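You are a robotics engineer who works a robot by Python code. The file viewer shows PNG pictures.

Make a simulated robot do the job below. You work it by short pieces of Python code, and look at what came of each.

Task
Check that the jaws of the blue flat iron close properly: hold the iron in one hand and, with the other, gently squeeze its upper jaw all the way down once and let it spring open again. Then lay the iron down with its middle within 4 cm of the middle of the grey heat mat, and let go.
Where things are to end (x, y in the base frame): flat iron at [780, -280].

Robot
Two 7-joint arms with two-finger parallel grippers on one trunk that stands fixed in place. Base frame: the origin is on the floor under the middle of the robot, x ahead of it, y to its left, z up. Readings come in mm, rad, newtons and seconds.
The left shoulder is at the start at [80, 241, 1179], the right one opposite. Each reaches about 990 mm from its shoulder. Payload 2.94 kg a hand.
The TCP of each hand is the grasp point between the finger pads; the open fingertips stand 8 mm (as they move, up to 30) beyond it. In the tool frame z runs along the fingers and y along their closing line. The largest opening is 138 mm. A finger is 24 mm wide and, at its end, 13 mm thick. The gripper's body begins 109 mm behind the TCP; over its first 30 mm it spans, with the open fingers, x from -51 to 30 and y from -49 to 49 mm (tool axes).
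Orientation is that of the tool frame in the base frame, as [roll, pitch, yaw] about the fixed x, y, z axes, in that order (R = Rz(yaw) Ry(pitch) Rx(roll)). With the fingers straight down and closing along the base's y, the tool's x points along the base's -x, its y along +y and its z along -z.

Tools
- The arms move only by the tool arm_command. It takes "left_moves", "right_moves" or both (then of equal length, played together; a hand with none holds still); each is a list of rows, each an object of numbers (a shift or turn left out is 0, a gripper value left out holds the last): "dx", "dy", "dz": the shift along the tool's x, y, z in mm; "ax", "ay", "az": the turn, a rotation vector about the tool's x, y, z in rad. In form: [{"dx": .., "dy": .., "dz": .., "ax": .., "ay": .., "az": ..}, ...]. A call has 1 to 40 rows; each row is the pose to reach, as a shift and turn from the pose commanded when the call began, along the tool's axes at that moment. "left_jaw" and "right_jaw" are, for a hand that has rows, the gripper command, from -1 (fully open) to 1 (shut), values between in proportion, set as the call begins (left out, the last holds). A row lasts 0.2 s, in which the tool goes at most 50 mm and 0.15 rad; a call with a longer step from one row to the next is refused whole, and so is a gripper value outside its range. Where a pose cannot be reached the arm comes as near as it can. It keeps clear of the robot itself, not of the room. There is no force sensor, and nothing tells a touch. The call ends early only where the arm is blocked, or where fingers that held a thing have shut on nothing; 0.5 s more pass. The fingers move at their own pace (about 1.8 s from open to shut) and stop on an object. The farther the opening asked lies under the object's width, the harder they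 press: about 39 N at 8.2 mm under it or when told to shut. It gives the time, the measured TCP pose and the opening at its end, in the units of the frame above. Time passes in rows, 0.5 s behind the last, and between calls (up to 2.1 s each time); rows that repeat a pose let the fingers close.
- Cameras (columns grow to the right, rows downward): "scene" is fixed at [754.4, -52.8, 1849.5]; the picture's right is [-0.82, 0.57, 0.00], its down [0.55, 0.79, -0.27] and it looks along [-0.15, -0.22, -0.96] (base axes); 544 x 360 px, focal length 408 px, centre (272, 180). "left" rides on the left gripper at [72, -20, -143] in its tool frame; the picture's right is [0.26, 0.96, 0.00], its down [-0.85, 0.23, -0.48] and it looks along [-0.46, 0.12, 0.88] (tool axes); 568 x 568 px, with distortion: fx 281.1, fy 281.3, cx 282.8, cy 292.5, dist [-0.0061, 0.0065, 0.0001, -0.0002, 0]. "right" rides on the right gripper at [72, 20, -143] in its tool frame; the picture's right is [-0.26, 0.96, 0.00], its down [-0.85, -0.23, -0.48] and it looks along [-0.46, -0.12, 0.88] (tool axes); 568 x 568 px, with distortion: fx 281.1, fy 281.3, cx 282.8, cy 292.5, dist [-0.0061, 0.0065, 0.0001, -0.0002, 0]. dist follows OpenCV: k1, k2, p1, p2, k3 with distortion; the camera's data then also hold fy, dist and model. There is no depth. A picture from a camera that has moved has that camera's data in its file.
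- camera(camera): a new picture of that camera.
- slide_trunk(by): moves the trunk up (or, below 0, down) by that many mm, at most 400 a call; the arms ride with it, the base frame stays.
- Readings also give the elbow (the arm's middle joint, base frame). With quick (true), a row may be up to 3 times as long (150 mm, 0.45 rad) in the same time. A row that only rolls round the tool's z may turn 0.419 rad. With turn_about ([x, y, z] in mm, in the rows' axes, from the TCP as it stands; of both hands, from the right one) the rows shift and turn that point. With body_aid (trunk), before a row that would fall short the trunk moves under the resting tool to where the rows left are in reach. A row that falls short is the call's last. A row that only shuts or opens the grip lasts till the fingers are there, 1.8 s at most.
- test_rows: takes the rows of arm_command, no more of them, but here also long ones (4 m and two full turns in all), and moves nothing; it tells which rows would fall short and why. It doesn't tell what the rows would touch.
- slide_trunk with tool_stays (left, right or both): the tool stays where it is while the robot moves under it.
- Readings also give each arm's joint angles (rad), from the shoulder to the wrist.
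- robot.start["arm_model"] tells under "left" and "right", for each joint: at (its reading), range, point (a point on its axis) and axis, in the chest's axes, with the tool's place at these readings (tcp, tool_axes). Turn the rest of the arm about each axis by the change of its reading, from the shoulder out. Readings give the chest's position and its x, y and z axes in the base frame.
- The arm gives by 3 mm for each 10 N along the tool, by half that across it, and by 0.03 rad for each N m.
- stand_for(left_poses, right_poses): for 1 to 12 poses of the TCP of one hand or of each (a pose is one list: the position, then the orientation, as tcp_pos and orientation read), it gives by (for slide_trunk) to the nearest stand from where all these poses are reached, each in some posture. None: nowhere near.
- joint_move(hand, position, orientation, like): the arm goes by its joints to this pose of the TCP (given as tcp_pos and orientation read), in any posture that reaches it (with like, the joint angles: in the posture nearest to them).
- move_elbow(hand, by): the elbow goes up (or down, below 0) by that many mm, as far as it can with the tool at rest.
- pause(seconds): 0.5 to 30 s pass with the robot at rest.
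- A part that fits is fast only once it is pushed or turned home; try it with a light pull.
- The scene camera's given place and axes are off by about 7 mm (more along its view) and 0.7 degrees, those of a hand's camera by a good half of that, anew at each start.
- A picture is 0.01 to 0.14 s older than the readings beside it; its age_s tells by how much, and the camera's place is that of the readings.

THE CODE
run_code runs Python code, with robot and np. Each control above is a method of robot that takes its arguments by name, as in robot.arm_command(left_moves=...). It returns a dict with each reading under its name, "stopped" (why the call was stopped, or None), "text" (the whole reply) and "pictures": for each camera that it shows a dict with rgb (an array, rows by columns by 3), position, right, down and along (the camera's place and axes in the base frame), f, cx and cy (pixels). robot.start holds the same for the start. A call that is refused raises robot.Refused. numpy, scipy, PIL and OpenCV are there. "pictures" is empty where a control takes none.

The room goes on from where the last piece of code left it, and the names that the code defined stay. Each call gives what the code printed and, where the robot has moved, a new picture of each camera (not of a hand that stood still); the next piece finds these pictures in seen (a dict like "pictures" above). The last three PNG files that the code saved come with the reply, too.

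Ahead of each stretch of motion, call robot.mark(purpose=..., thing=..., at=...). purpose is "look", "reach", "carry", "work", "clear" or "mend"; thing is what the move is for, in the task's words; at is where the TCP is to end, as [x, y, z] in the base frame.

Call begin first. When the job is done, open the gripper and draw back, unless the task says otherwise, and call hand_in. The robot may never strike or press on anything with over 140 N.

Request:
begin()

```text
The code runs in /workdir/runs/start0.
clock: 0.0
left_tcp_pos: [509.4, 23.1, 1167.6]
left_orientation: [3.14, -0.002, 3.141]
left_width: 138.1
left_joint angles: [1.799, 0.735, -0.848, 1.833, 1.951, -1.97, 1.611]
left_elbow: [428.8, 339.2, 1277.1]
right_tcp_pos: [401.0, -316.1, 1253.1]
right_orientation: [-3.141, 0.001, -3.139]
right_width: 138.2
right_joint angles: [2.115, 1.593, -1.326, 1.765, -1.005, 2.011, -2.391]
right_elbow: [204.8, -554.0, 1346.9]
trunk travel left (down, up): [-329.0, 405.0]
chest position: [36.1, -0.1, 1157.4]
chest axes: [[0.995, 0.0, -0.1], [0.0, 1.0, 0.0002], [0.1, -0.0002, 0.995]]
at 0 s; pictures: scene, right, left
```

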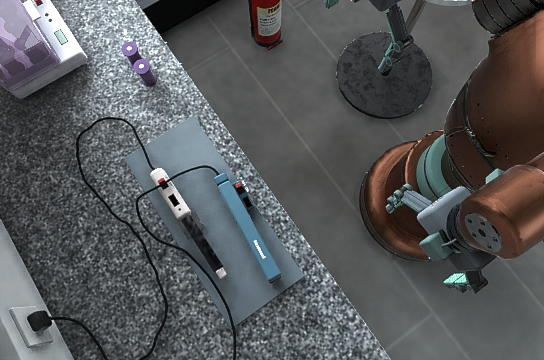

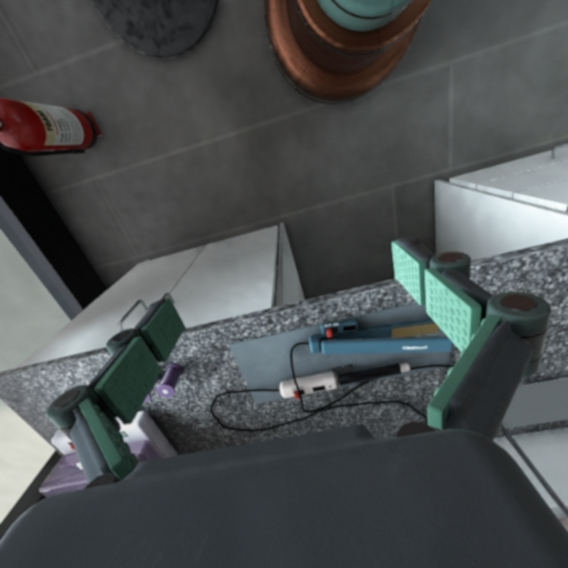

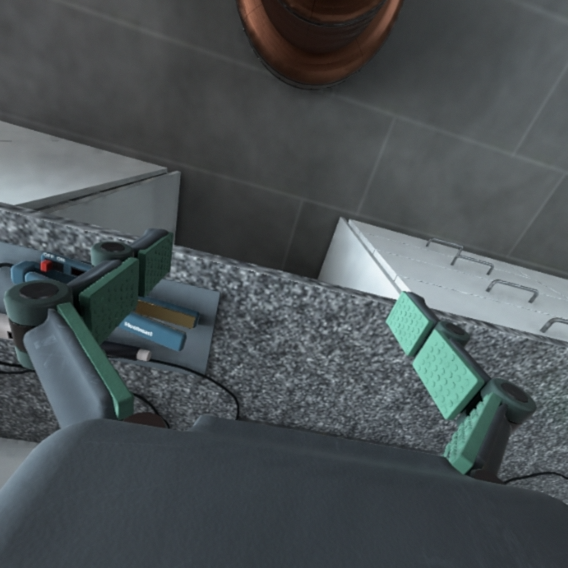

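```python
from PIL import Image
import cv2, json
S=robot.start
print(S.keys())
print(S['text'])
for k,p in S['pictures'].items():
    print(k,{a:b for a,b in p.items() if a!='rgb'})
print(S['arm_model'])
def crop(p,box,sc,name):
    im=Image.fromarray(np.asarray(p['rgb']).astype(np.uint8)).crop(box)
    im=im.resize((im.width*sc,im.height*sc),Image.BICUBIC); im.save(name)
P0=S['pictures']
crop(P0['scene'],(120,110,320,340),5,'a.png')
crop(P0['right'],(220,280,480,440),5,'b.png')
crop(P0['left'],(0,220,260,420),5,'c.png')
```

```text
dict_keys(['stopped', 'text', 'clock', 'left_tcp_pos', 'left_orientation', 'left_width', 'left_joint angles', 'left_elbow', 'right_tcp_pos', 'right_orientation', 'right_width', 'right_joint angles', 'right_elbow', 'trunk travel left (down, up)', 'chest position', 'chest axes', 'pictures', 'arm_model'])
clock: 0.0
left_tcp_pos: [509.4, 23.1, 1167.6]
left_orientation: [3.14, -0.002, 3.141]
left_width: 138.1
left_joint angles: [1.799, 0.735, -0.848, 1.833, 1.951, -1.97, 1.611]
left_elbow: [428.8, 339.2, 1277.1]
right_tcp_pos: [401.0, -316.1, 1253.1]
right_orientation: [-3.141, 0.001, -3.139]
right_width: 138.2
right_joint angles: [2.115, 1.593, -1.326, 1.765, -1.005, 2.011, -2.391]
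right_elbow: [204.8, -554.0, 1346.9]
trunk travel left (down, up): [-329.0, 405.0]
chest position: [36.1, -0.1, 1157.4]
chest axes: [[0.995, 0.0, -0.1], [0.0, 1.0, 0.0002], [0.1, -0.0002, 0.995]]
scene {'position': array([ 754.4,  -52.8, 1849.5]), 'right': array([-0.8197,  0.5728,  0.    ]), 'down': array([ 0.5521,  0.7901, -0.2664]), 'along': array([-0.1526, -0.2184, -0.9639]), 'f': 407.8, 'cx': 272.0, 'cy': 180.0, 'age_s': 0.06}
right {'position': array([ 328.5, -296.6, 1398.5]), 'right': array([ 2.614e-01,  9.652e-01, -9.000e-04]), 'down': array([ 0.849 , -0.2295,  0.4759]), 'along': array([ 0.4592, -0.1252, -0.8794]), 'f': 281.1, 'cx': 282.8, 'cy': 292.5, 'fy': 281.3, 'dist': array([-0.0061,  0.0065,  0.0001, -0.0002,  0.    ]), 'model': 'radial', 'age_s': 0.025}
left {'position': array([ 438. ,    5.6, 1311.4]), 'right': array([-2.625e-01,  9.649e-01, -3.000e-04]), 'down': array([0.8487, 0.231 , 0.4758]), 'along': array([ 0.4591,  0.1247, -0.8796]), 'f': 281.1, 'cx': 282.8, 'cy': 292.5, 'fy': 281.3, 'dist': array([-0.0061,  0.0065,  0.0001, -0.0002,  0.    ]), 'model': 'radial', 'age_s': 0.023}
{'left': {'at': [1.79874, 0.73478, -0.8484, 1.8319, 1.9518, -1.9703, 1.61042], 'range': [[-1.15192, 2.96706], [-0.40143, 2.56563], [-2.56563, 2.56563], [0.03491, 2.51327], [-2.86234, 2.86234], [-2.00713, 2.00713], [-3.00197, 3.00197]], 'point': [[19.6, 175.2, 0.1], [40.9, 241.2, 25.7], [140.1, 279.6, 61.7], [376.6, 341.9, 160.9], [396.7, 243.6, 217.1], [444.1, 24.7, 313.8], [449.6, 24.7, 259.1]], 'axis': [[0.0001, -0.9554, -0.2953], [-0.2263, -0.2877, 0.9306], [-0.8834, -0.3419, -0.3205], [0.4411, -0.3758, -0.815], [0.0752, 0.9204, -0.3836], [-0.9942, 0.0396, -0.1], [-0.1001, 0.0003, 0.995]], 'slides': [False, False, False, False, False, False, False], 'tcp': [469.8, 24.6, 58.1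], 'tool_axes': [[-0.995, -0.0001, -0.1001], [-0.0001, 1.0, -0.0003], [0.1001, -0.0003, -0.995]]}, 'right': {'at': [2.11551, 1.59314, -1.32715, 1.76383, -1.00531, 2.00992, -2.39023], 'range': [[-1.15192, 2.96706], [-0.40143, 2.56563], [-2.56563, 2.56563], [0.03491, 2.51327], [-2.86234, 2.86234], [-2.00713, 2.00713], [-3.00197, 3.00197]], 'point': [[19.6, -174.7, 0.2], [38.3, -238.8, 31.9], [64.6, -337.3, 79.1], [147.3, -552.5, 207.6], [226.8, -508.7, 278.3], [327.0, -315.6, 388.8], [332.5, -315.6, 334.1]], 'axis': [[-0.0001, -0.9553, 0.2957], [0.5185, -0.2529, -0.8168], [0.2343, -0.8767, 0.4202], [-0.7016, 0.1467, 0.6973], [0.6155, 0.6178, 0.4893], [-0.6791, 0.7309, -0.0686], [0.1003, -0.0001, -0.995]], 'slides': [False, False, False, False, False, False, False], 'tcp': [352.8, -315.6, 133.1], 'tool_axes': [[-0.995, 0.0001, -0.1003], [0.0002, 1.0, -0.0001], [0.1003, -0.0001, -0.995]]}}
at 0 s; pictures: a.png, b.png, c.png
```

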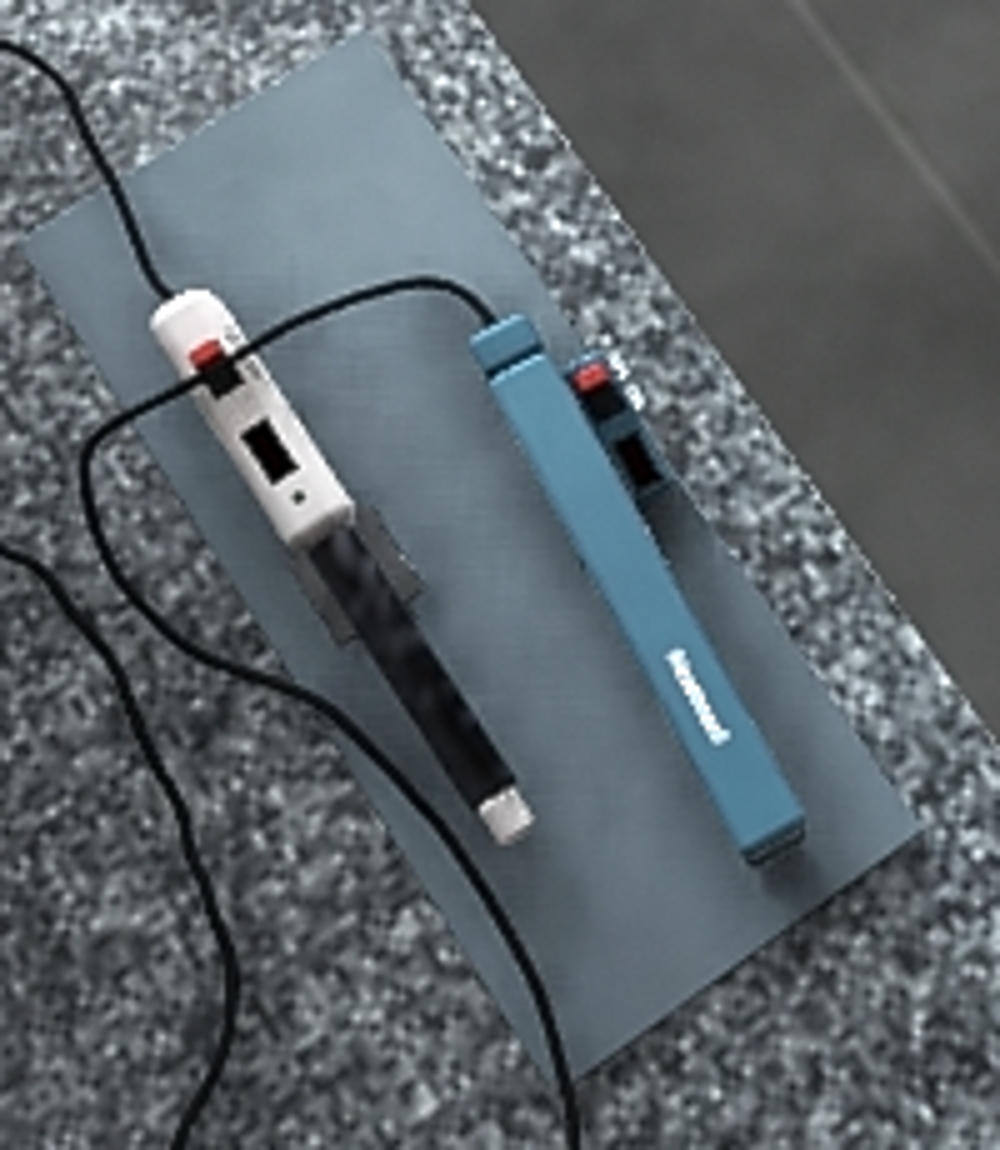

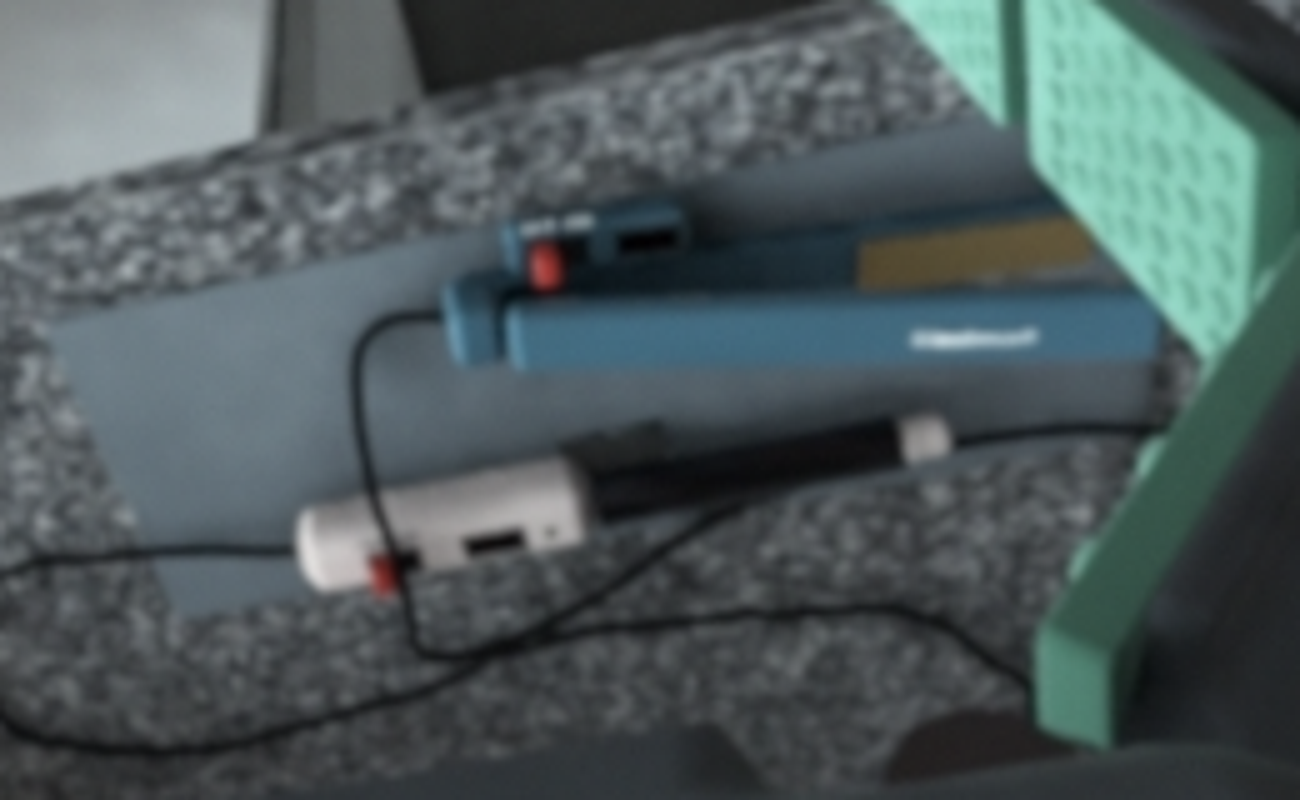

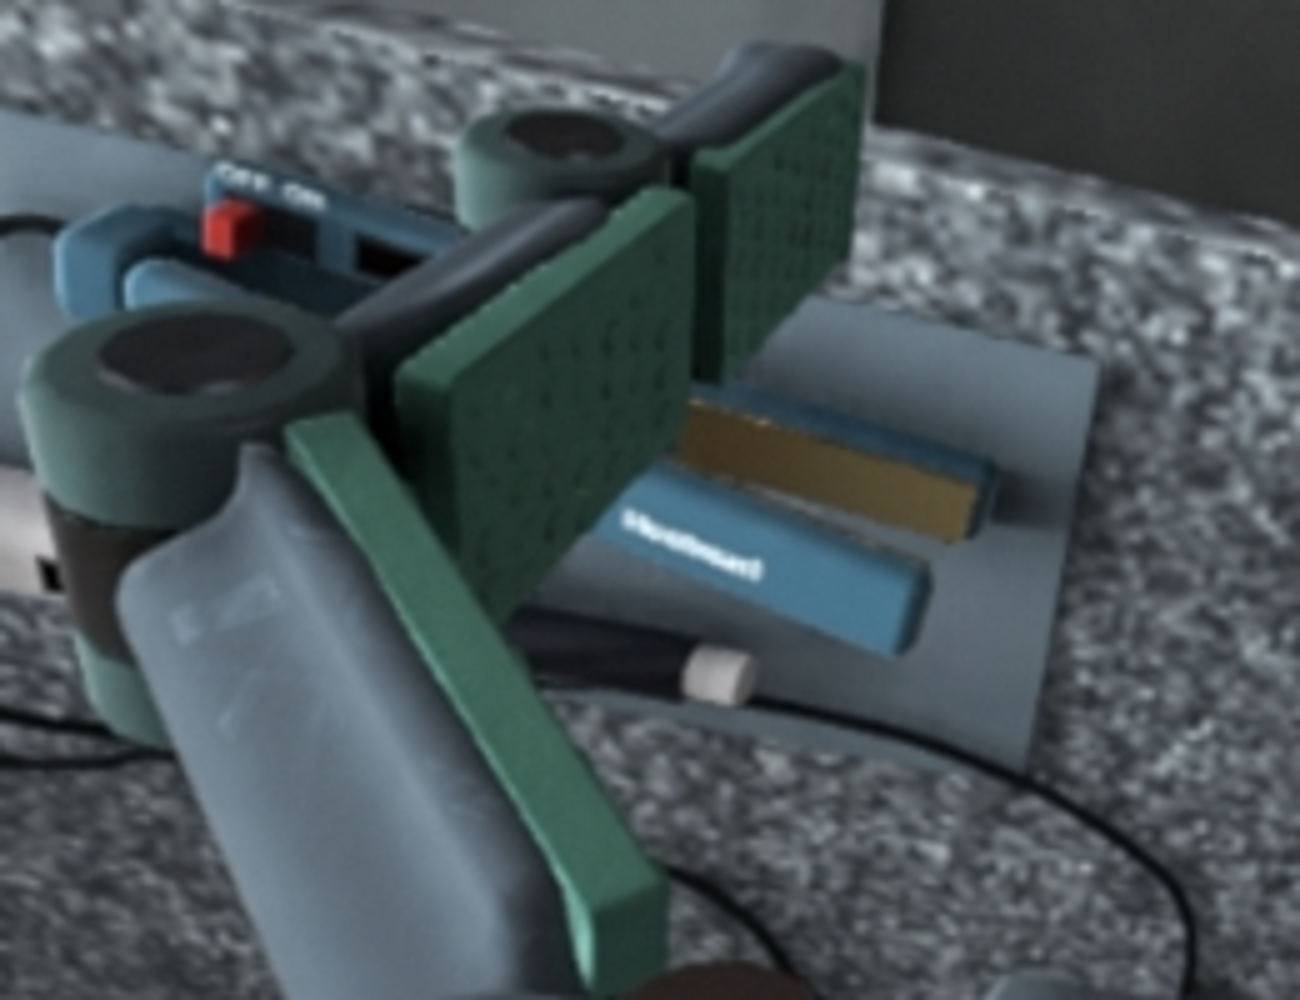

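```python
from scipy.spatial.transform import Rotation as Rot
np.set_printoptions(precision=1,suppress=True)
def ray(p,u,v):
    if 'dist' in p:
        K=np.array([[p['f'],0,p['cx']],[0,p['fy'],p['cy']],[0,0,1]])
        x,y=cv2.undistortPoints(np.array([[[u,v]]],float),K,np.array(p['dist'],float))[0,0]
    else:
        x=(u-p['cx'])/p['f'];y=(v-p['cy'])/p['f']
    d=np.array(p['along'])+x*np.array(p['right'])+y*np.array(p['down'])
    return np.array(p['position'],float),d/np.linalg.norm(d)
def onz(p,u,v,z):
    o,d=ray(p,u,v);return o+d*(z-o[2])/d[2]
def tri(obs):
    A=np.zeros((3,3));b=np.zeros(3);rs=[ray(*o) for o in obs]
    for o,d in rs:
        M=np.eye(3)-np.outer(d,d);A+=M;b+=M@o
    X=np.linalg.solve(A,b)
    return X,[round(float(np.linalg.norm(np.cross(X-o,d))),1) for o,d in rs]
def proj(p,X):
    X=np.atleast_2d(np.array(X,float))-p['position']
    c=np.stack([X@p['right'],X@p['down'],X@p['along']],1)
    if 'dist' in p:
        K=np.array([[p['f'],0,p['cx']],[0,p['fy'],p['cy']],[0,0,1]])
        return cv2.projectPoints(c,np.zeros(3),np.zeros(3),K,np.array(p['dist'],float))[0][:,0]
    return c[:,:2]/c[:,2:]*p['f']+[p['cx'],p['cy']]
s=lambda u,v:(P0['scene'],120+u/5,110+v/5)
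r=lambda u,v:(P0['right'],220+u/5,280+v/5)
l=lambda u,v:(P0['left'],0+u/5,220+v/5)
pts={
'red':[s(590,376),r(546,272),l(222,235)],
'matNR':[s(370,30),r(48,325)],
'matFR':[s(20,243),r(178,617)],
'matNL':[s(922,828),l(1100,362)],
'matFL':[s(560,1095),l(1025,785)],
'curltip':[s(507,815),r(925,437),l(718,677)],
'logo':[s(698,697),r(973,338),l(692,547)],
'logo0':[s(675,652),r(912,339),l(622,520)],
'logo1':[s(722,742),r(1037,336),l(762,572)],
'curlred':[s(205,353),r(383,580)],
'hingetop':[s(505,343),r(470,325),l(90,265)],
'uptipN':[s(803,815),l(918,565)],
'uptipF':[s(742,855),l(890,652)],
'disp':[s(636,460),r(647,240)],
}
for k,o in pts.items(): print(k,*tri(o))
```

```text
red [ 685.4 -293.4  934.4] [4.3, 4.5, 5.6]
matNR [ 671.4 -508.   921.4] [0.3, 0.3]
matFR [ 868.7 -514.   912.6] [0.1, 0.1]
matNL [674.  -38.7 909.4] [2.8, 2.8]
matFL [869.8 -37.4 906.8] [2.9, 2.9]
curltip [ 824.1 -148.8  928.9] [3.2, 3.1, 4.7]
logo [ 728.7 -140.2  974.5] [3.6, 4.9, 4.9]
logo0 [ 726.2 -161.7  971.5] [3.9, 4.9, 5.3]
logo1 [ 730.7 -118.4  977.7] [3.1, 4.6, 4.5]
curlred [ 820.4 -398.3  956.9] [0.1, 0.1]
hingetop [ 707.2 -330.6  932.6] [2.4, 2.6, 3.2]
uptipN [717.4 -72.7 974.7] [2.5, 2.5]
uptipF [747.4 -75.  980.7] [1.2, 1.2]
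disp [ 686.4 -252.4  930.6] [1.8, 1.8]
at 0 s; pictures: none, as the robot has not moved
```

```python
from scipy.spatial.transform import Slerp
from scipy.interpolate import PchipInterpolator
def RofO(o): return Rot.from_euler('xyz',o).as_matrix()
def OofR(R): return Rot.from_matrix(R).as_euler('xyz')
cmd={h:(np.array(S[h+'_tcp_pos'],float),RofO(S[h+'_orientation'])) for h in('left','right')}
def Rz(a): return Rot.from_euler('z',a,degrees=True).as_matrix()
def Rx(a): return Rot.from_euler('x',a,degrees=True).as_matrix()
def Ry(a): return Rot.from_euler('y',a,degrees=True).as_matrix()
RD=np.diag([-1.,1,-1])
jaw=lambda w:float(np.clip(1-2*w/138.,-1,1))
def path(h,wps,n,ease=True):
    p0,R0=cmd[h]
    ps=np.array([p0]+[w[0] for w in wps],float);Rs=Rot.from_matrix([R0]+[w[1] for w in wps])
    d=np.maximum(np.linalg.norm(np.diff(ps,axis=0),axis=1),(Rs[:-1].inv()*Rs[1:]).magnitude()*300)+1e-3
    t=np.r_[0,np.cumsum(d)];t/=t[-1]
    u=np.arange(1,n+1)/n
    if ease: u=0.35*u+0.65*(u*u*(3-2*u))
    u=np.clip(u,0,1)
    return list(zip(PchipInterpolator(t,ps)(u),Slerp(t,Rs)(u).as_matrix()))
def rows(h,poses):
    p0,R0=cmd[h];out=[]
    for p,R in poses:
        d=R0.T@(p-p0);a=Rot.from_matrix(R0.T@R).as_rotvec()
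        out.append(dict(zip(('dx','dy','dz','ax','ay','az'),map(float,np.r_[d,a]))))
    return out
def go(left=None,right=None,lw=None,rw=None,test=False,**kw):
    a=dict(kw)
    if left is not None:a['left_moves']=rows('left',left)
    if right is not None:a['right_moves']=rows('right',right)
    if test:
        o=robot.test_rows(**a);print(o['text']);return o
    if lw is not None:a['left_jaw']=jaw(lw)
    if rw is not None:a['right_jaw']=jaw(rw)
    o=robot.arm_command(**a);print(o['text'])
    for h,ps in(('left',left),('right',right)):
        if ps is not None:
            cmd[h]=(np.array(ps[-1][0]),ps[-1][1]) if not o['stopped'] else (np.array(o[h+'_tcp_pos']),RofO(o[h+'_orientation']))
    return o
RR=Rz(-90-5)@RD
RL=Rz(40)@Rx(-90)@RD
print(RR,RL)
pr=path('right',[([706,-270,1040],RR)],18)
pl=path('left',[([675,0,1045],RL)],18)
o=go(pl,pr,test=True)
```

```text
[[ 0.1  1.   0. ]
 [ 1.  -0.1  0. ]
 [ 0.   0.  -1. ]] [[-0.8 -0.   0.6]
 [-0.6  0.  -0.8]
 [ 0.  -1.  -0. ]]
every row is in reach
at 0 s; pictures: scene
```

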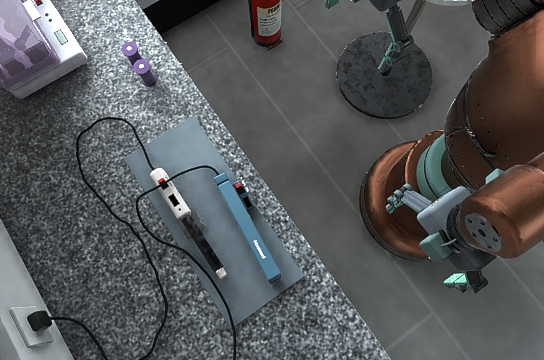

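```python
def avg(cam,n=6):
    ps=[robot.camera(camera=cam)['pictures'][cam] for _ in range(n)]
    p=dict(ps[-1]);p['rgb']=np.mean([np.asarray(q['rgb'],float) for q in ps],0);return p
SC0=avg('scene')
robot.mark(purpose='reach',thing='blue flat iron',at=[706,-270,1040])
o=go(pl,pr,lw=115,rw=85)
```

```text
clock: 4.2
left_tcp_pos: [674.6, 2.5, 1046.0]
left_orientation: [-1.569, -0.002, -2.444]
left_width: 114.9
left_joint angles: [0.625, 0.623, -0.6, 2.061, 0.501, -0.442, 1.934]
left_elbow: [276.8, 427.2, 901.2]
right_tcp_pos: [706.0, -272.8, 1039.4]
right_orientation: [-3.133, 0.0, 1.482]
right_width: 84.4
right_joint angles: [1.824, 0.979, -1.627, 0.97, -1.21, 1.585, -1.145]
right_elbow: [390.5, -419.5, 1281.9]
left joints allow a turn about the tool's z of: [6.283, -1.92]
right joints allow a turn about the tool's z of: [4.189, -1.745]
trunk travel left (down, up): [-329.0, 405.0]
chest position: [36.6, 1.6, 1157.5]
chest axes: [[0.9949, 0.0, -0.1004], [0.0, 1.0, 0.0001], [0.1004, -0.0001, 0.9949]]
at 4 s; pictures: scene, right, left
```

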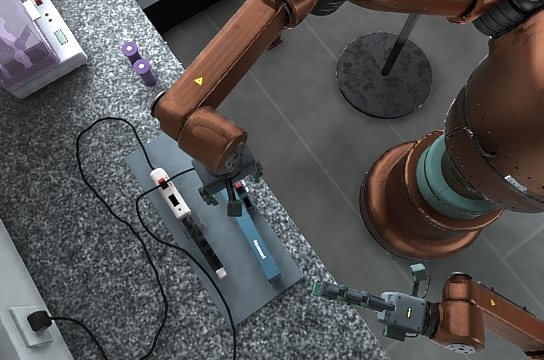

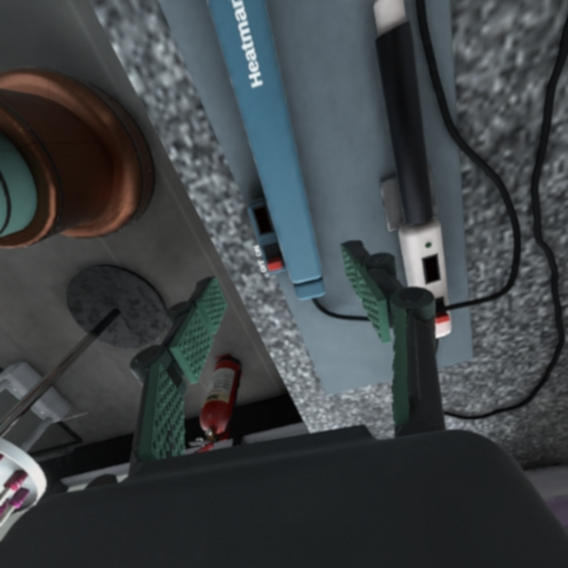

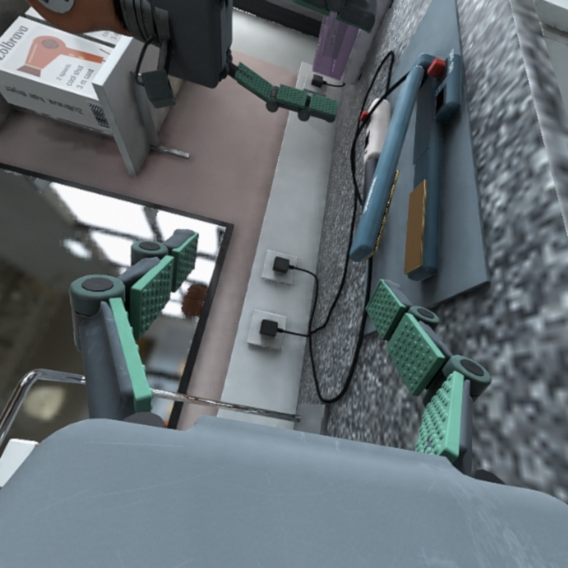

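```python
L1=avg('left');R1=avg('right');S1=avg('scene')
o=robot.camera(camera='left');print(o['text'])
crop(L1,(330,35,490,295),5,'a.png')
crop(R1,(220,160,360,330),7,'b.png')
crop(L1,(395,40,480,140),11,'c.png')
```

```text
taken
at 4 s; pictures: a.png, b.png, c.png
```

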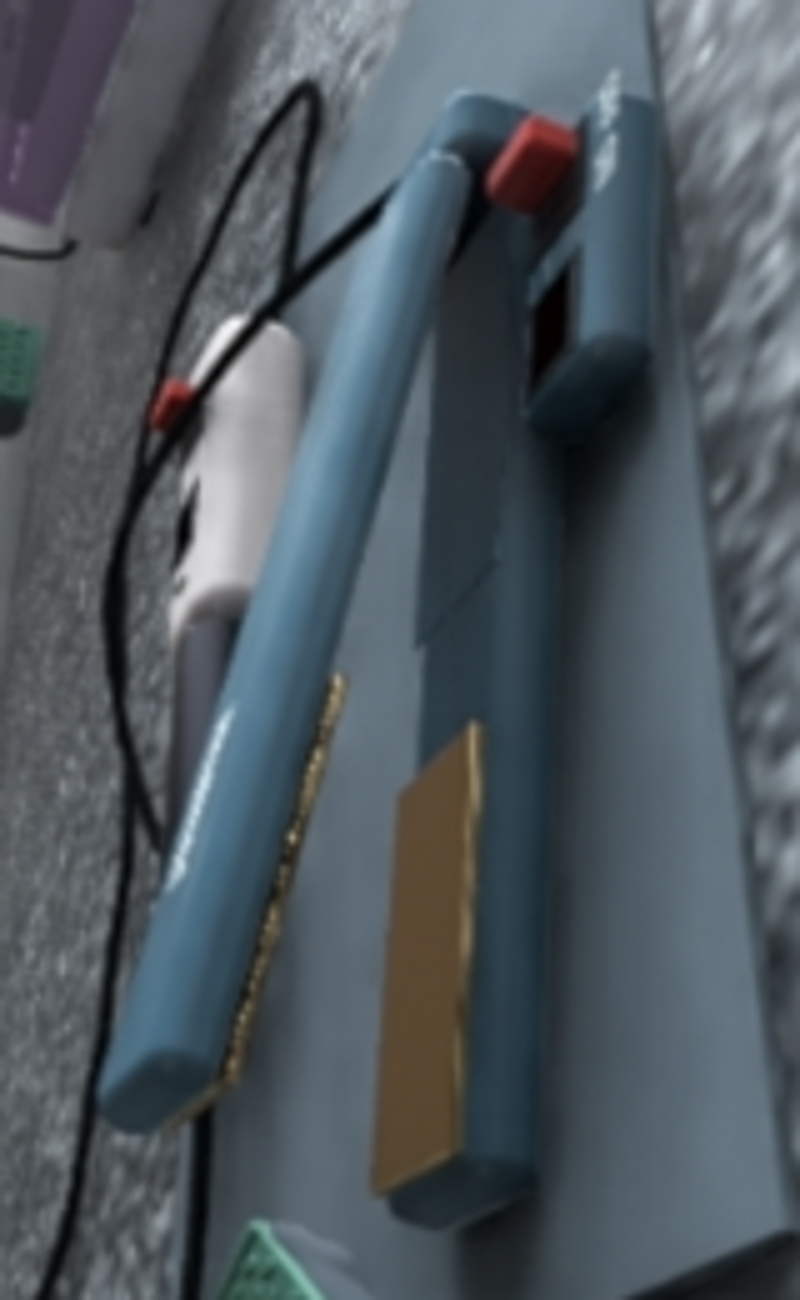

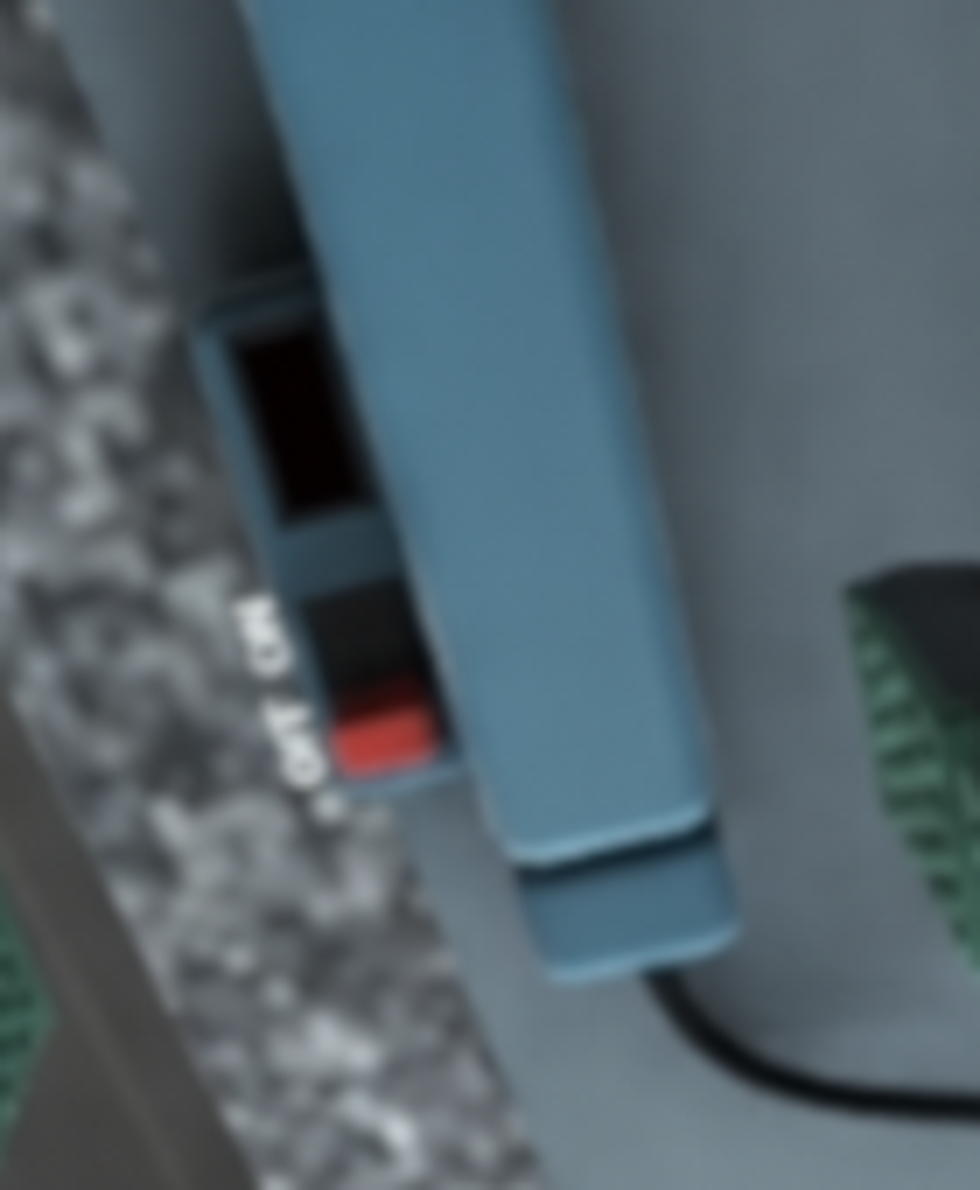

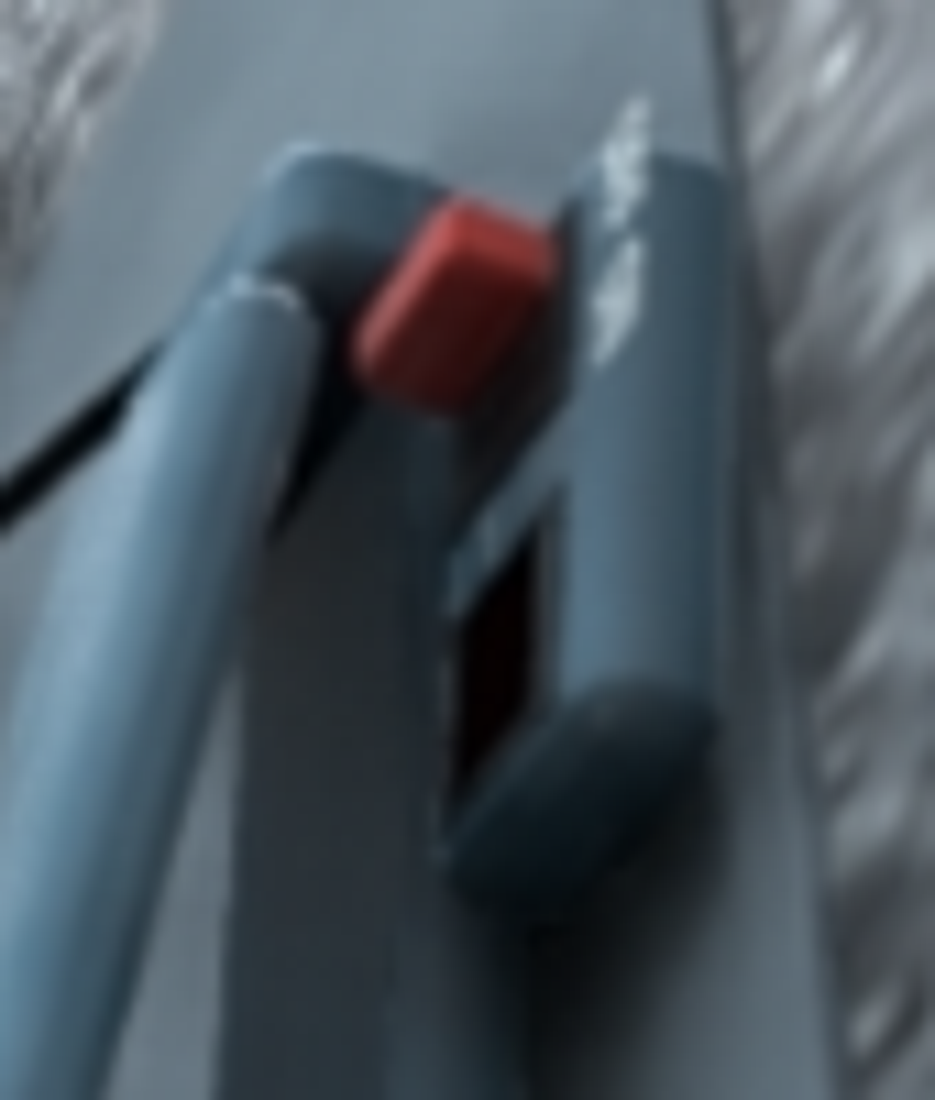

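```python
def px(p,x0,y0,sc): return lambda u,v:(p,x0+u/sc-0.5,y0+v/sc-0.5)
la=px(L1,330,35,5);rb=px(R1,220,160,7);lc=px(L1,395,40,11)
pts={'redtop':[lc(415,275),rb(385,742)],
'disp_fn':[lc(530,690),rb(232,345)],
'disp_rn':[lc(535,510),rb(283,526)],
'ON':[lc(615,300),rb(263,635)],
'OFF':[lc(625,165),rb(295,745)],
'logoH':[la(228,712),(R1,257,86)],
'curlred':[la(168,403),(R1,442,319)],
'hingeNtop':[lc(290,150),rb(555,975)],
}
for k,o in pts.items(): print(k,*tri(o))
crop(R1,(160,230,440,400),4,'a.png')
crop(L1,(110,210,460,400),3,'b.png')
im=np.clip((L1['rgb']-20)*2.2,0,255)
crop({'rgb':im},(395,110,455,290),8,'c.png')
```

```text
redtop [ 687.6 -297.7  931.8] [0.6, 0.6]
disp_fn [ 687.6 -242.3  921.7] [1.1, 1.1]
disp_rn [ 685.4 -266.4  921.5] [2.1, 2.1]
ON [ 676.  -280.5  920.7] [1.3, 1.3]
OFF [ 673.8 -297.6  920.5] [1.4, 1.4]
logoH [ 728.6 -166.2  967.9] [1.9, 1.9]
curlred [ 827.1 -402.6  948.4] [0.9, 0.9]
hingeNtop [ 698.8 -338.   936.5] [1.0, 1.0]
at 4 s; pictures: a.png, b.png, c.png
```

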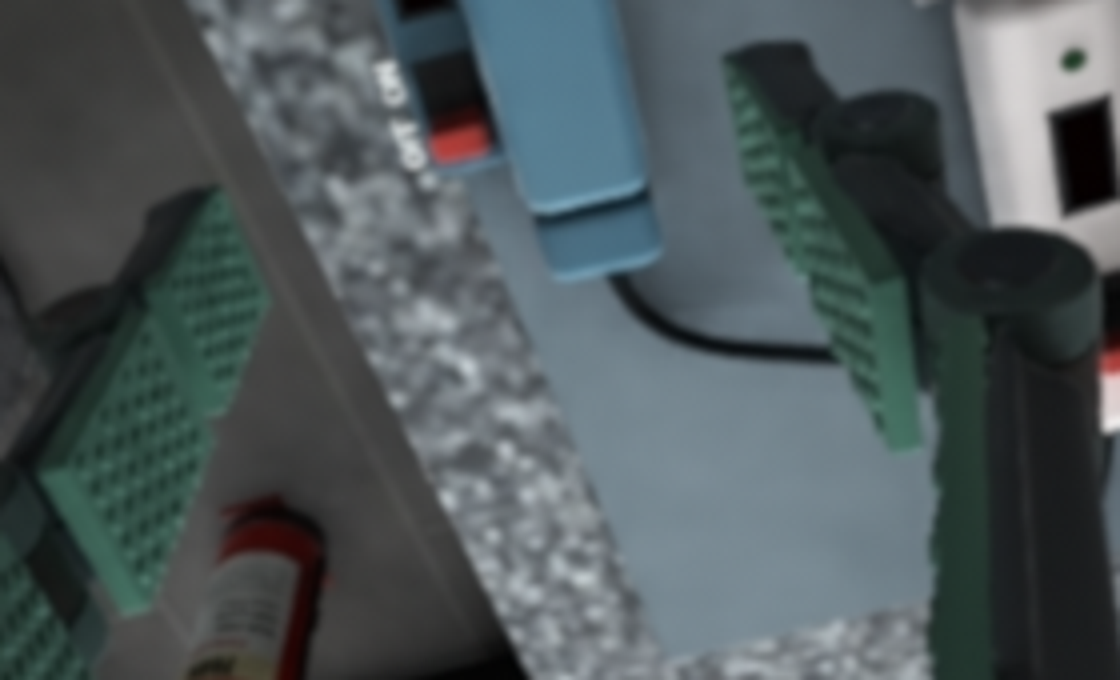

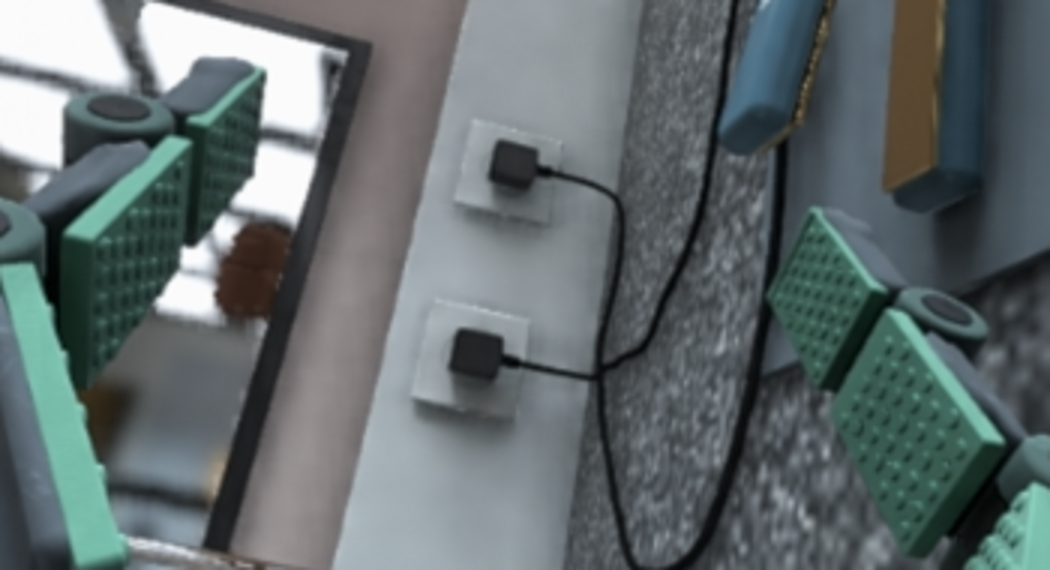

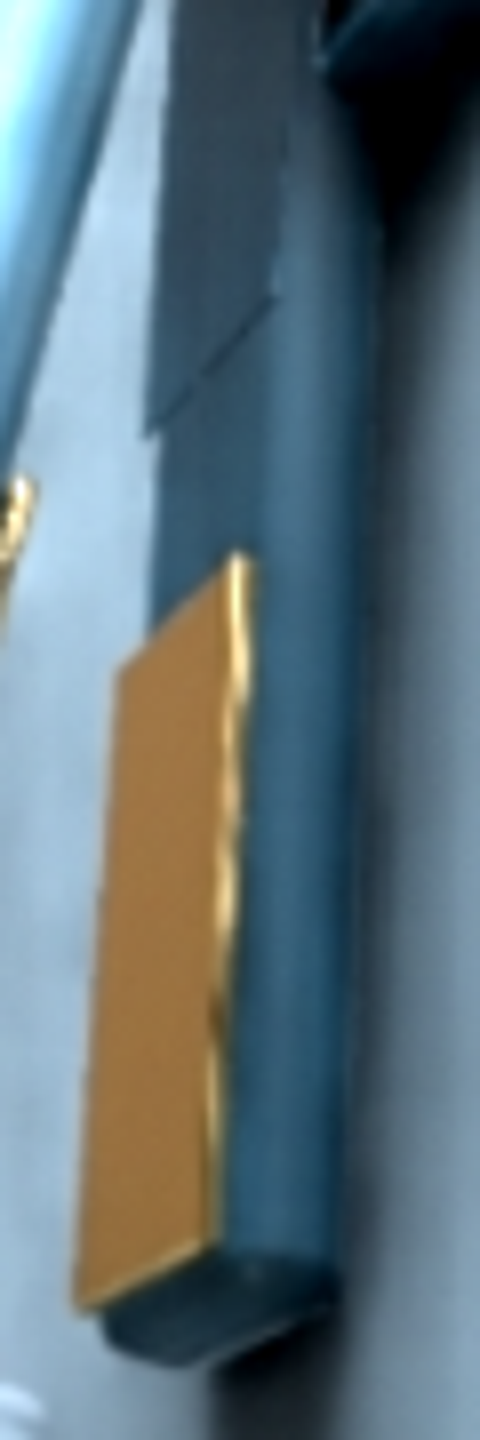

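```python
def mosaic(items,name,sc=10,half=16):
    tiles=[]
    for p,u,v in items:
        u=int(round(u));v=int(round(v))
        im=Image.fromarray(np.clip(np.asarray(p['rgb'],float)*1.4,0,255).astype(np.uint8)).crop((u-half,v-half,u+half,v+half)).resize((2*half*sc,)*2,Image.BICUBIC)
        tiles.append(np.array(im))
    while len(tiles)%4: tiles.append(np.zeros_like(tiles[0]))
    Image.fromarray(np.vstack([np.hstack(tiles[i:i+4]) for i in range(0,len(tiles),4)])).save(name)
crop({'rgb':np.clip(P0['right']['rgb']*1.4,0,255)},(130,225,450,370),4,'a.png')
crop({'rgb':np.clip(P0['left']['rgb']*1.4,0,255)},(130,220,450,365),4,'b.png')
for n,(u,v,z) in dict(podRN=(335,803,918),podRF=(465,772,918),podFN=(188,315,918),podFF=(310,272,918),slRN=(345,780,931),slRF=(440,756,931),hN=(552,985,933),hF=(742,940,933),uN=(505,860,935),uF=(715,808,935)).items():
    print(n,onz(*rb(u,v),z))
```

```text
podRN [ 674. -310.  918.]
podRF [ 693.8 -311.9  918. ]
podFN [ 682.1 -237.9  918. ]
podFF [ 699.2 -238.5  918. ]
slRN [ 679.6 -301.9  931. ]
slRF [ 693.3 -303.   931. ]
hN [ 696.4 -342.1  933. ]
hF [ 724.7 -344.4  933. ]
uN [ 697.  -319.5  935. ]
uF [ 727.1 -321.9  935. ]
at 4 s; pictures: a.png, b.png
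```

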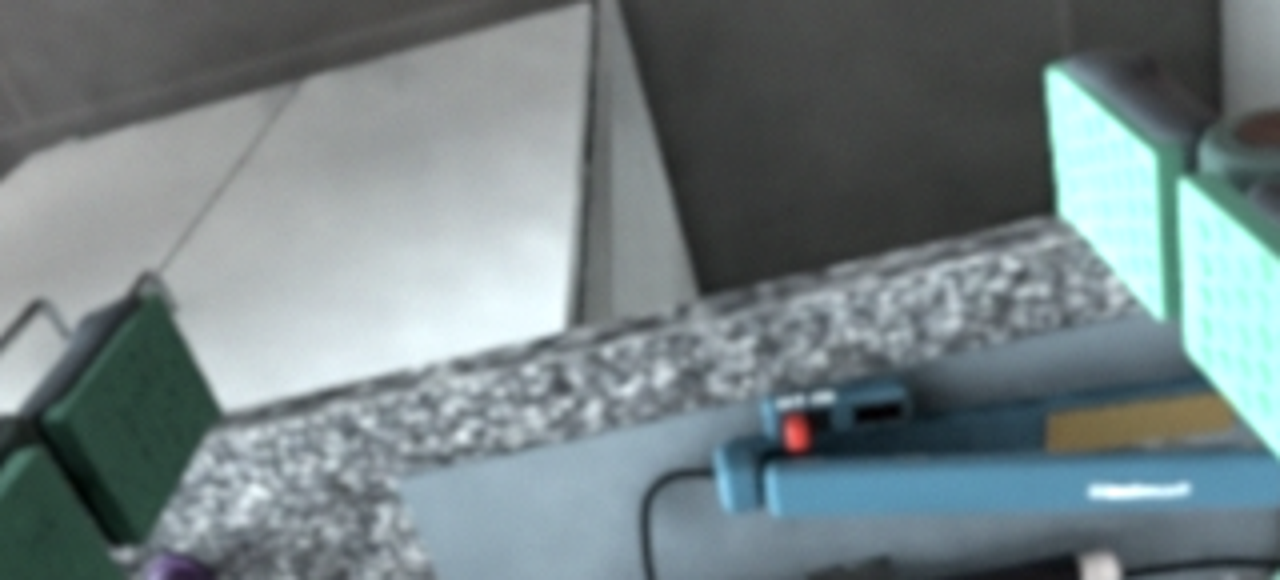

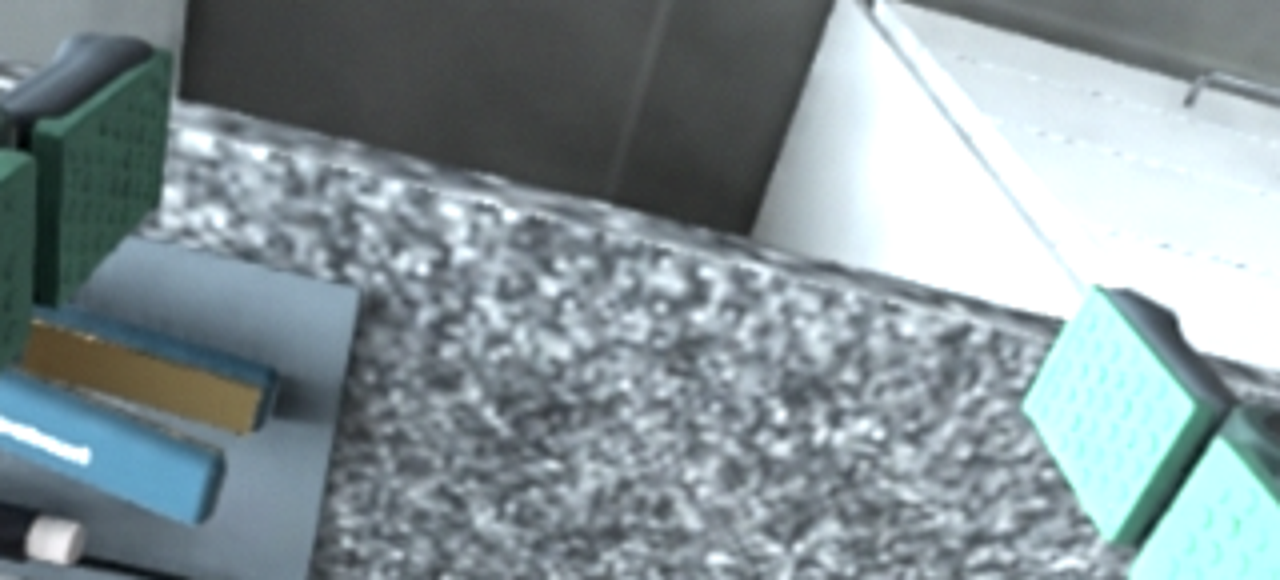

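```python
from scipy.optimize import least_squares
def tag(p,cam,pos=None,ori=None):
    p['cam']=cam
    if pos is not None: p['tp']=np.array(pos,float);p['tR']=RofO(ori)
    return p
tag(P0['scene'],'scene');tag(SC0,'scene');tag(S1,'scene')
for h in('left','right'): tag(P0[h],h,S[h+'_tcp_pos'],S[h+'_orientation'])
tag(L1,'left',[674.6,2.5,1046.0],[-1.569,-0.002,-2.444]);tag(R1,'right',[706.0,-272.8,1039.4],[-3.133,0.0,1.482])
for p in(P0['left'],L1,P0['right'],R1): print(p['tR'].T@(p['position']-p['tp']))
s=px(P0['scene'],120,110,5);r=px(P0['right'],220,280,5);l=px(P0['left'],0,220,5)
r0=px(P0['right'],130,225,4);l0=px(P0['left'],130,220,4);r1=px(R1,160,230,4);l1=px(L1,110,210,3)
FING=[] # obs,w,sx,sy
def addf(f,w,c):
    for (u,v),(sx,sy) in zip(c,[(1,-1),(-1,-1),(1,1),(-1,1)]): FING.append((f(u,v),w,sx,sy))
addf(r0,138,[(163,292),(222,413),(1045,70),(1058,215)])
addf(l0,138,[(170,53),(160,205),(1093,287),(1022,408)])
addf(r1,84.4,[(222,190),(270,300),(724,58),(742,175)])
addf(l1,114.9,[(265,70),(253,172),(812,212),(768,297)])
PTS={
'red':[s(590,376),r(546,278),l(216,235),lc(415,275),rb(385,742)],
'matNR':[s(370,30),r(48,325),r1(660,662)],
'matFR':[s(20,243),r(178,617),(R1,472.5,359.5)],
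'matNL':[s(922,828),l(1100,362),la(792,1232)],
'matFL':[s(560,1095),l(1025,785)],
'curltip':[s(507,815),r(925,437),l(718,677)],
'logo0':[s(675,652),r(912,339),l(622,520),la(228,712),(R1,257,86)],
'logo1':[s(722,742),r(1037,336),l(762,572),la(173,888)],
'curlred':[s(205,353),r(383,583),la(165,403),(R1,442,319)],
'disp':[s(636,460),r(647,240),rb(298,428),lc(493,665)],
'ON':[lc(615,300),rb(263,635),l(305,195),r(578,221)],
'OFF':[lc(625,165),rb(295,745),l(243,180),r(538,227)],
'plateFN':[l(980,485),la(460,1150)],
'plateFF':[l(962,545),la(372,1193)],
'plateRN':[r(860,243),la(472,722)],
}
CI={'scene':0,'left':1,'right':2}
def fix(p,x):
    q=dict(p);c=x[6*CI[p['cam']]:][:6]
    A=np.stack([p['right'],p['down'],p['along']],1)
    q['position']=p['position']+A@c[:3];B=A@Rot.from_rotvec(c[3:]/1000).as_matrix()
    q['right'],q['down'],q['along']=B.T;return q
def BA():
    names=list(PTS);ws=sorted({f[1] for f in FING})
    x0=np.r_[np.zeros(18),12,0,[15]*len(ws),np.concatenate([tri(PTS[n])[0] for n in names])]
    k=20+len(ws)
    def res(x):
        e=[x[0:3]/[5,5,8],x[3:6]/9,x[6:9]/2.5,x[9:12]/5,x[12:15]/2.5,x[15:18]/5,[(x[18]-12)/.7,x[19]/1.0,(x[20+ws.index(138)]-8)/1.5]]
        for (p,u,v),w,sx,sy in FING:
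            X=p['tp']+p['tR']@[sx*x[18],sy*(w/2+x[19]),x[20+ws.index(w)]]
            e.append((proj(fix(p,x),X)[0]-[u,v])/.8)
        for i,n in enumerate(names):
            for p,u,v in PTS[n]: e.append((proj(fix(p,x),x[k+3*i:k+3*i+3])[0]-[u,v])/.8)
        zs=np.array([x[k+3*i+2] for i,n in enumerate(names) if n.startswith('mat')]);e.append((zs-zs.mean())/.3)
        zs=np.array([x[k+3*i+2] for i,n in enumerate(names) if n.startswith('plate')]);e.append((zs-zs.mean())/.3)
        return np.concatenate(e)
    so=least_squares(res,x0,loss='soft_l1');x=so.x
    print('rms',np.sqrt(np.mean(so.fun**2)));print(x[:18].reshape(3,6),x[18:20],dict(zip(ws,x[20:k].round(1))))
    X={n:x[k+3*i:k+3*i+3] for i,n in enumerate(names)}
    for n in names: print(n,X[n],[np.round(np.linalg.norm(proj(fix(p,x),X[n])[0]-[u,v]),1).item() for p,u,v in PTS[n]])
    return x,X
CX,XP=BA()
```

```text
[  71.7  -17.3 -143.7]
[  72.   -20.1 -141.4]
[  72.3   19.6 -145.5]
[  73.9   19.7 -144. ]
rms 0.8934771638161955
[[-0.8  1.6 -3.2 -3.  -5.4 -3.6]
 [-3.5 -0.  -2.7 -5.2 -1.9  0.1]
 [ 2.5 -3.6 -6.7 -5.7 -2.8  2.1]] [11.6  0.6] {84.4: np.float64(26.0), 114.9: np.float64(20.0), 138: np.float64(5.2)}
red [ 689.4 -295.9  934.5] [0.1, 1.2, 0.3, 0.8, 1.1]
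matNR [ 679.5 -517.2  906. ] [0.1, 0.9, 0.5]
matFR [ 879.4 -519.9  905.9] [0.4, 0.2, 0.2]
matNL [679.1 -41.3 905.9] [0.5, 0.4, 0.4]
matFL [877.1 -40.  905.9] [0.2, 0.2]
curltip [ 828.9 -150.1  929.3] [0.5, 0.6, 0.3]
logo0 [ 730.9 -163.2  971.2] [0.7, 0.2, 0.2, 0.4, 0.3]
logo1 [ 734.3 -119.3  978.5] [0.2, 0.3, 0.5, 0.1]
curlred [ 830.1 -400.6  952.3] [0.2, 0.2, 0.2, 0.1]
disp [ 694.  -252.3  923.7] [0.4, 0.6, 0.3, 0.6]
ON [ 677.5 -278.1  922.9] [0.7, 0.3, 1.0, 0.6]
OFF [ 675.5 -295.   923.2] [0.2, 0.2, 0.3, 0.4]
plateFN [724.1 -71.1 925.3] [0.5, 0.2]
plateFF [750.4 -74.3 925.3] [0.4, 0.2]
plateRN [ 718.1 -166.3  925.3] [0.7, 0.2]
at 4 s; pictures: none, as the robot has not moved
```

```python
def camA(p): return np.stack([p['right'],p['down'],p['along']],1)
def orth(M):
    U,_,V=np.linalg.svd(M);return U@V
MOUNT={h:(np.array([72,sy*20,-143.]),orth(np.array([[-sy*.2622,.965,0],[-.8488,-sy*.2305,-.4759],[-.4592,-sy*.1248,.8795]]).T)) for h,sy in(('left',-1),('right',1))}
def tagc(p,h):
    p['cam']=h;t,A=MOUNT[h];p['tR']=orth(camA(p)@A.T);p['tp']=p['position']-p['tR']@t
    print(h,p['tp'],np.round(OofR(p['tR']),3).tolist());return p
for p,h in((P0['left'],'left'),(L1,'left'),(P0['right'],'right'),(R1,'right')): tagc(p,h)
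print(seen['left']['position'] if 'left' in seen else None,L1['position'],seen['right']['position'] if 'right' in seen else None,R1['position'])
CX,XP=BA()
F=lambda o:(fix(o[0],CX),o[1],o[2])
for n,(u,v,z) in dict(podRN=(335,803,919),podRF=(465,772,919),podFN=(188,315,919),podFF=(310,272,915),slRN=(345,780,933),slRF=(440,756,933),hN=(552,985,936),hF=(742,940,936),uN=(505,860,938),uF=(715,808,938)).items():
    print(n,onz(*F(rb(u,v)),z))
```

```text
left [ 510.    25.6 1168.4] [-3.141, -0.0, -3.141]
left [ 675.7    1.4 1046.2] [-1.569, -0.002, -2.443]
right [ 400.5 -316.7 1255.5] [-3.141, -0.0, -3.141]
right [ 706.  -270.9 1040.4] [-3.134, 0.001, 1.481]
[ 528.6   64.7 1066. ] [ 528.6   64.7 1066. ] [ 733.4 -201.  1183.2] [ 733.4 -201.  1183.2]
rms 0.6072242306939021
[[-0.2  2.1 -4.4 -2.6 -5.4 -4.1]
 [-1.9  1.2 -1.7 -1.8 -3.9 -0.9]
 [ 1.5 -3.4 -7.6 -4.1 -0.9  2.7]] [11.6  0.4] {84.4: np.float64(24.3), 114.9: np.float64(17.0), 138: np.float64(6.8)}
red [ 689.3 -295.3  934.2] [0.2, 1.1, 0.1, 0.6, 0.9]
matNR [ 679.2 -517.1  905.9] [0.1, 0.8, 0.5]
matFR [ 879.7 -519.9  905.8] [0.5, 0.5, 0.5]
matNL [679.  -40.7 905.8] [0.4, 0.3, 0.3]
matFL [876.6 -39.3 905.8] [0.4, 0.4]
curltip [ 828.8 -149.4  928.8] [0.5, 0.6, 0.4]
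logo0 [ 730.6 -162.3  970.9] [0.6, 0.2, 0.3, 0.5, 0.3]
logo1 [ 734.  -118.6  978. ] [0.2, 0.5, 0.3, 0.1]
curlred [ 830.1 -400.6  952.2] [0.2, 0.3, 0.2, 0.2]
disp [ 693.8 -251.7  923.5] [0.5, 0.6, 0.5, 0.9]
ON [ 677.3 -277.5  922.7] [0.7, 0.1, 0.9, 0.7]
OFF [ 675.4 -294.4  923. ] [0.2, 0.4, 0.2, 0.5]
plateFN [723.6 -70.4 925.2] [0.5, 0.2]
plateFF [749.8 -73.7 925.2] [0.5, 0.3]
plateRN [ 717.8 -165.5  925.1] [0.8, 0.2]
podRN [ 676.2 -307.1  919. ]
podRF [ 696.4 -309.1  919. ]
podFN [ 684.7 -233.8  919. ]
podFF [ 701.5 -234.9  915. ]
slRN [ 682.1 -298.4  933. ]
slRF [ 696.  -299.6  933. ]
hN [ 699.2 -338.8  936. ]
hF [ 727.7 -341.2  936. ]
uN [ 699.9 -315.9  938. ]
uF [ 730.2 -318.4  938. ]
at 4 s; pictures: none, as the robot has not moved
```

```python
IO=np.array([713.4,-340,906.]);IR=Rz(-5)   # iron frame: n (across), a (along), z
def box(n0,n1,a0,a1,z0,z1): return np.array([[n,a,z] for n in(n0,n1) for a in(a0,a1) for z in(z0,z1)],float)
def ironboxes(ang=9.5):
    h=np.array([0,22,30.])
    up=(box(-15,15,22,270,26,40)-h)@Rx(ang).T+h
    return [box(-15,15,0,270,0,16),box(-39,-15,30,103,0,16),box(-35,-21,38,46,16,28),up]
E=[(i,j) for i in range(8) for j in range(i) if bin(i^j).count('1')==1]
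def overlay(p,bx,sc,name,boxes,gain=1.4):
    im=Image.fromarray(np.clip(np.asarray(p['rgb'],float)*gain,0,255).astype(np.uint8)).crop(bx)
    im=np.array(im.resize((im.width*sc,im.height*sc),Image.BICUBIC))
    for b in boxes:
        uv=(proj(fix(p,CX),b)+.5-bx[:2])*sc
        for i,j in E: cv2.line(im,tuple(map(int,uv[i])),tuple(map(int,uv[j])),(255,255,0),1,cv2.LINE_AA)
    Image.fromarray(im).save(name)
W=[b@IR.T+IO for b in ironboxes()]
overlay(L1,(330,35,490,295),5,'a.png',W);overlay(R1,(200,60,360,330),4,'b.png',W)
RG=IR@Ry(-8)@RD
tipc=IO+IR@[-30,66.5,4.7]
PG=tipc-RG[:,2]*27
print(PG,RG[:,2].round(3).tolist())
pr=path('right',[(PG-RG[:,2]*72,RG),(PG-RG[:,2]*24,RG)],14)
o=go(None,pr+[(PG,RG),(PG+[25,-20,115],RG),(PG+[45,-75,0],RG)],test=True)
```

```text
[ 685.6 -270.8  937.4] [0.139, -0.012, -0.99]
every row is in reach
at 4 s; pictures: scene, a.png, b.png
```

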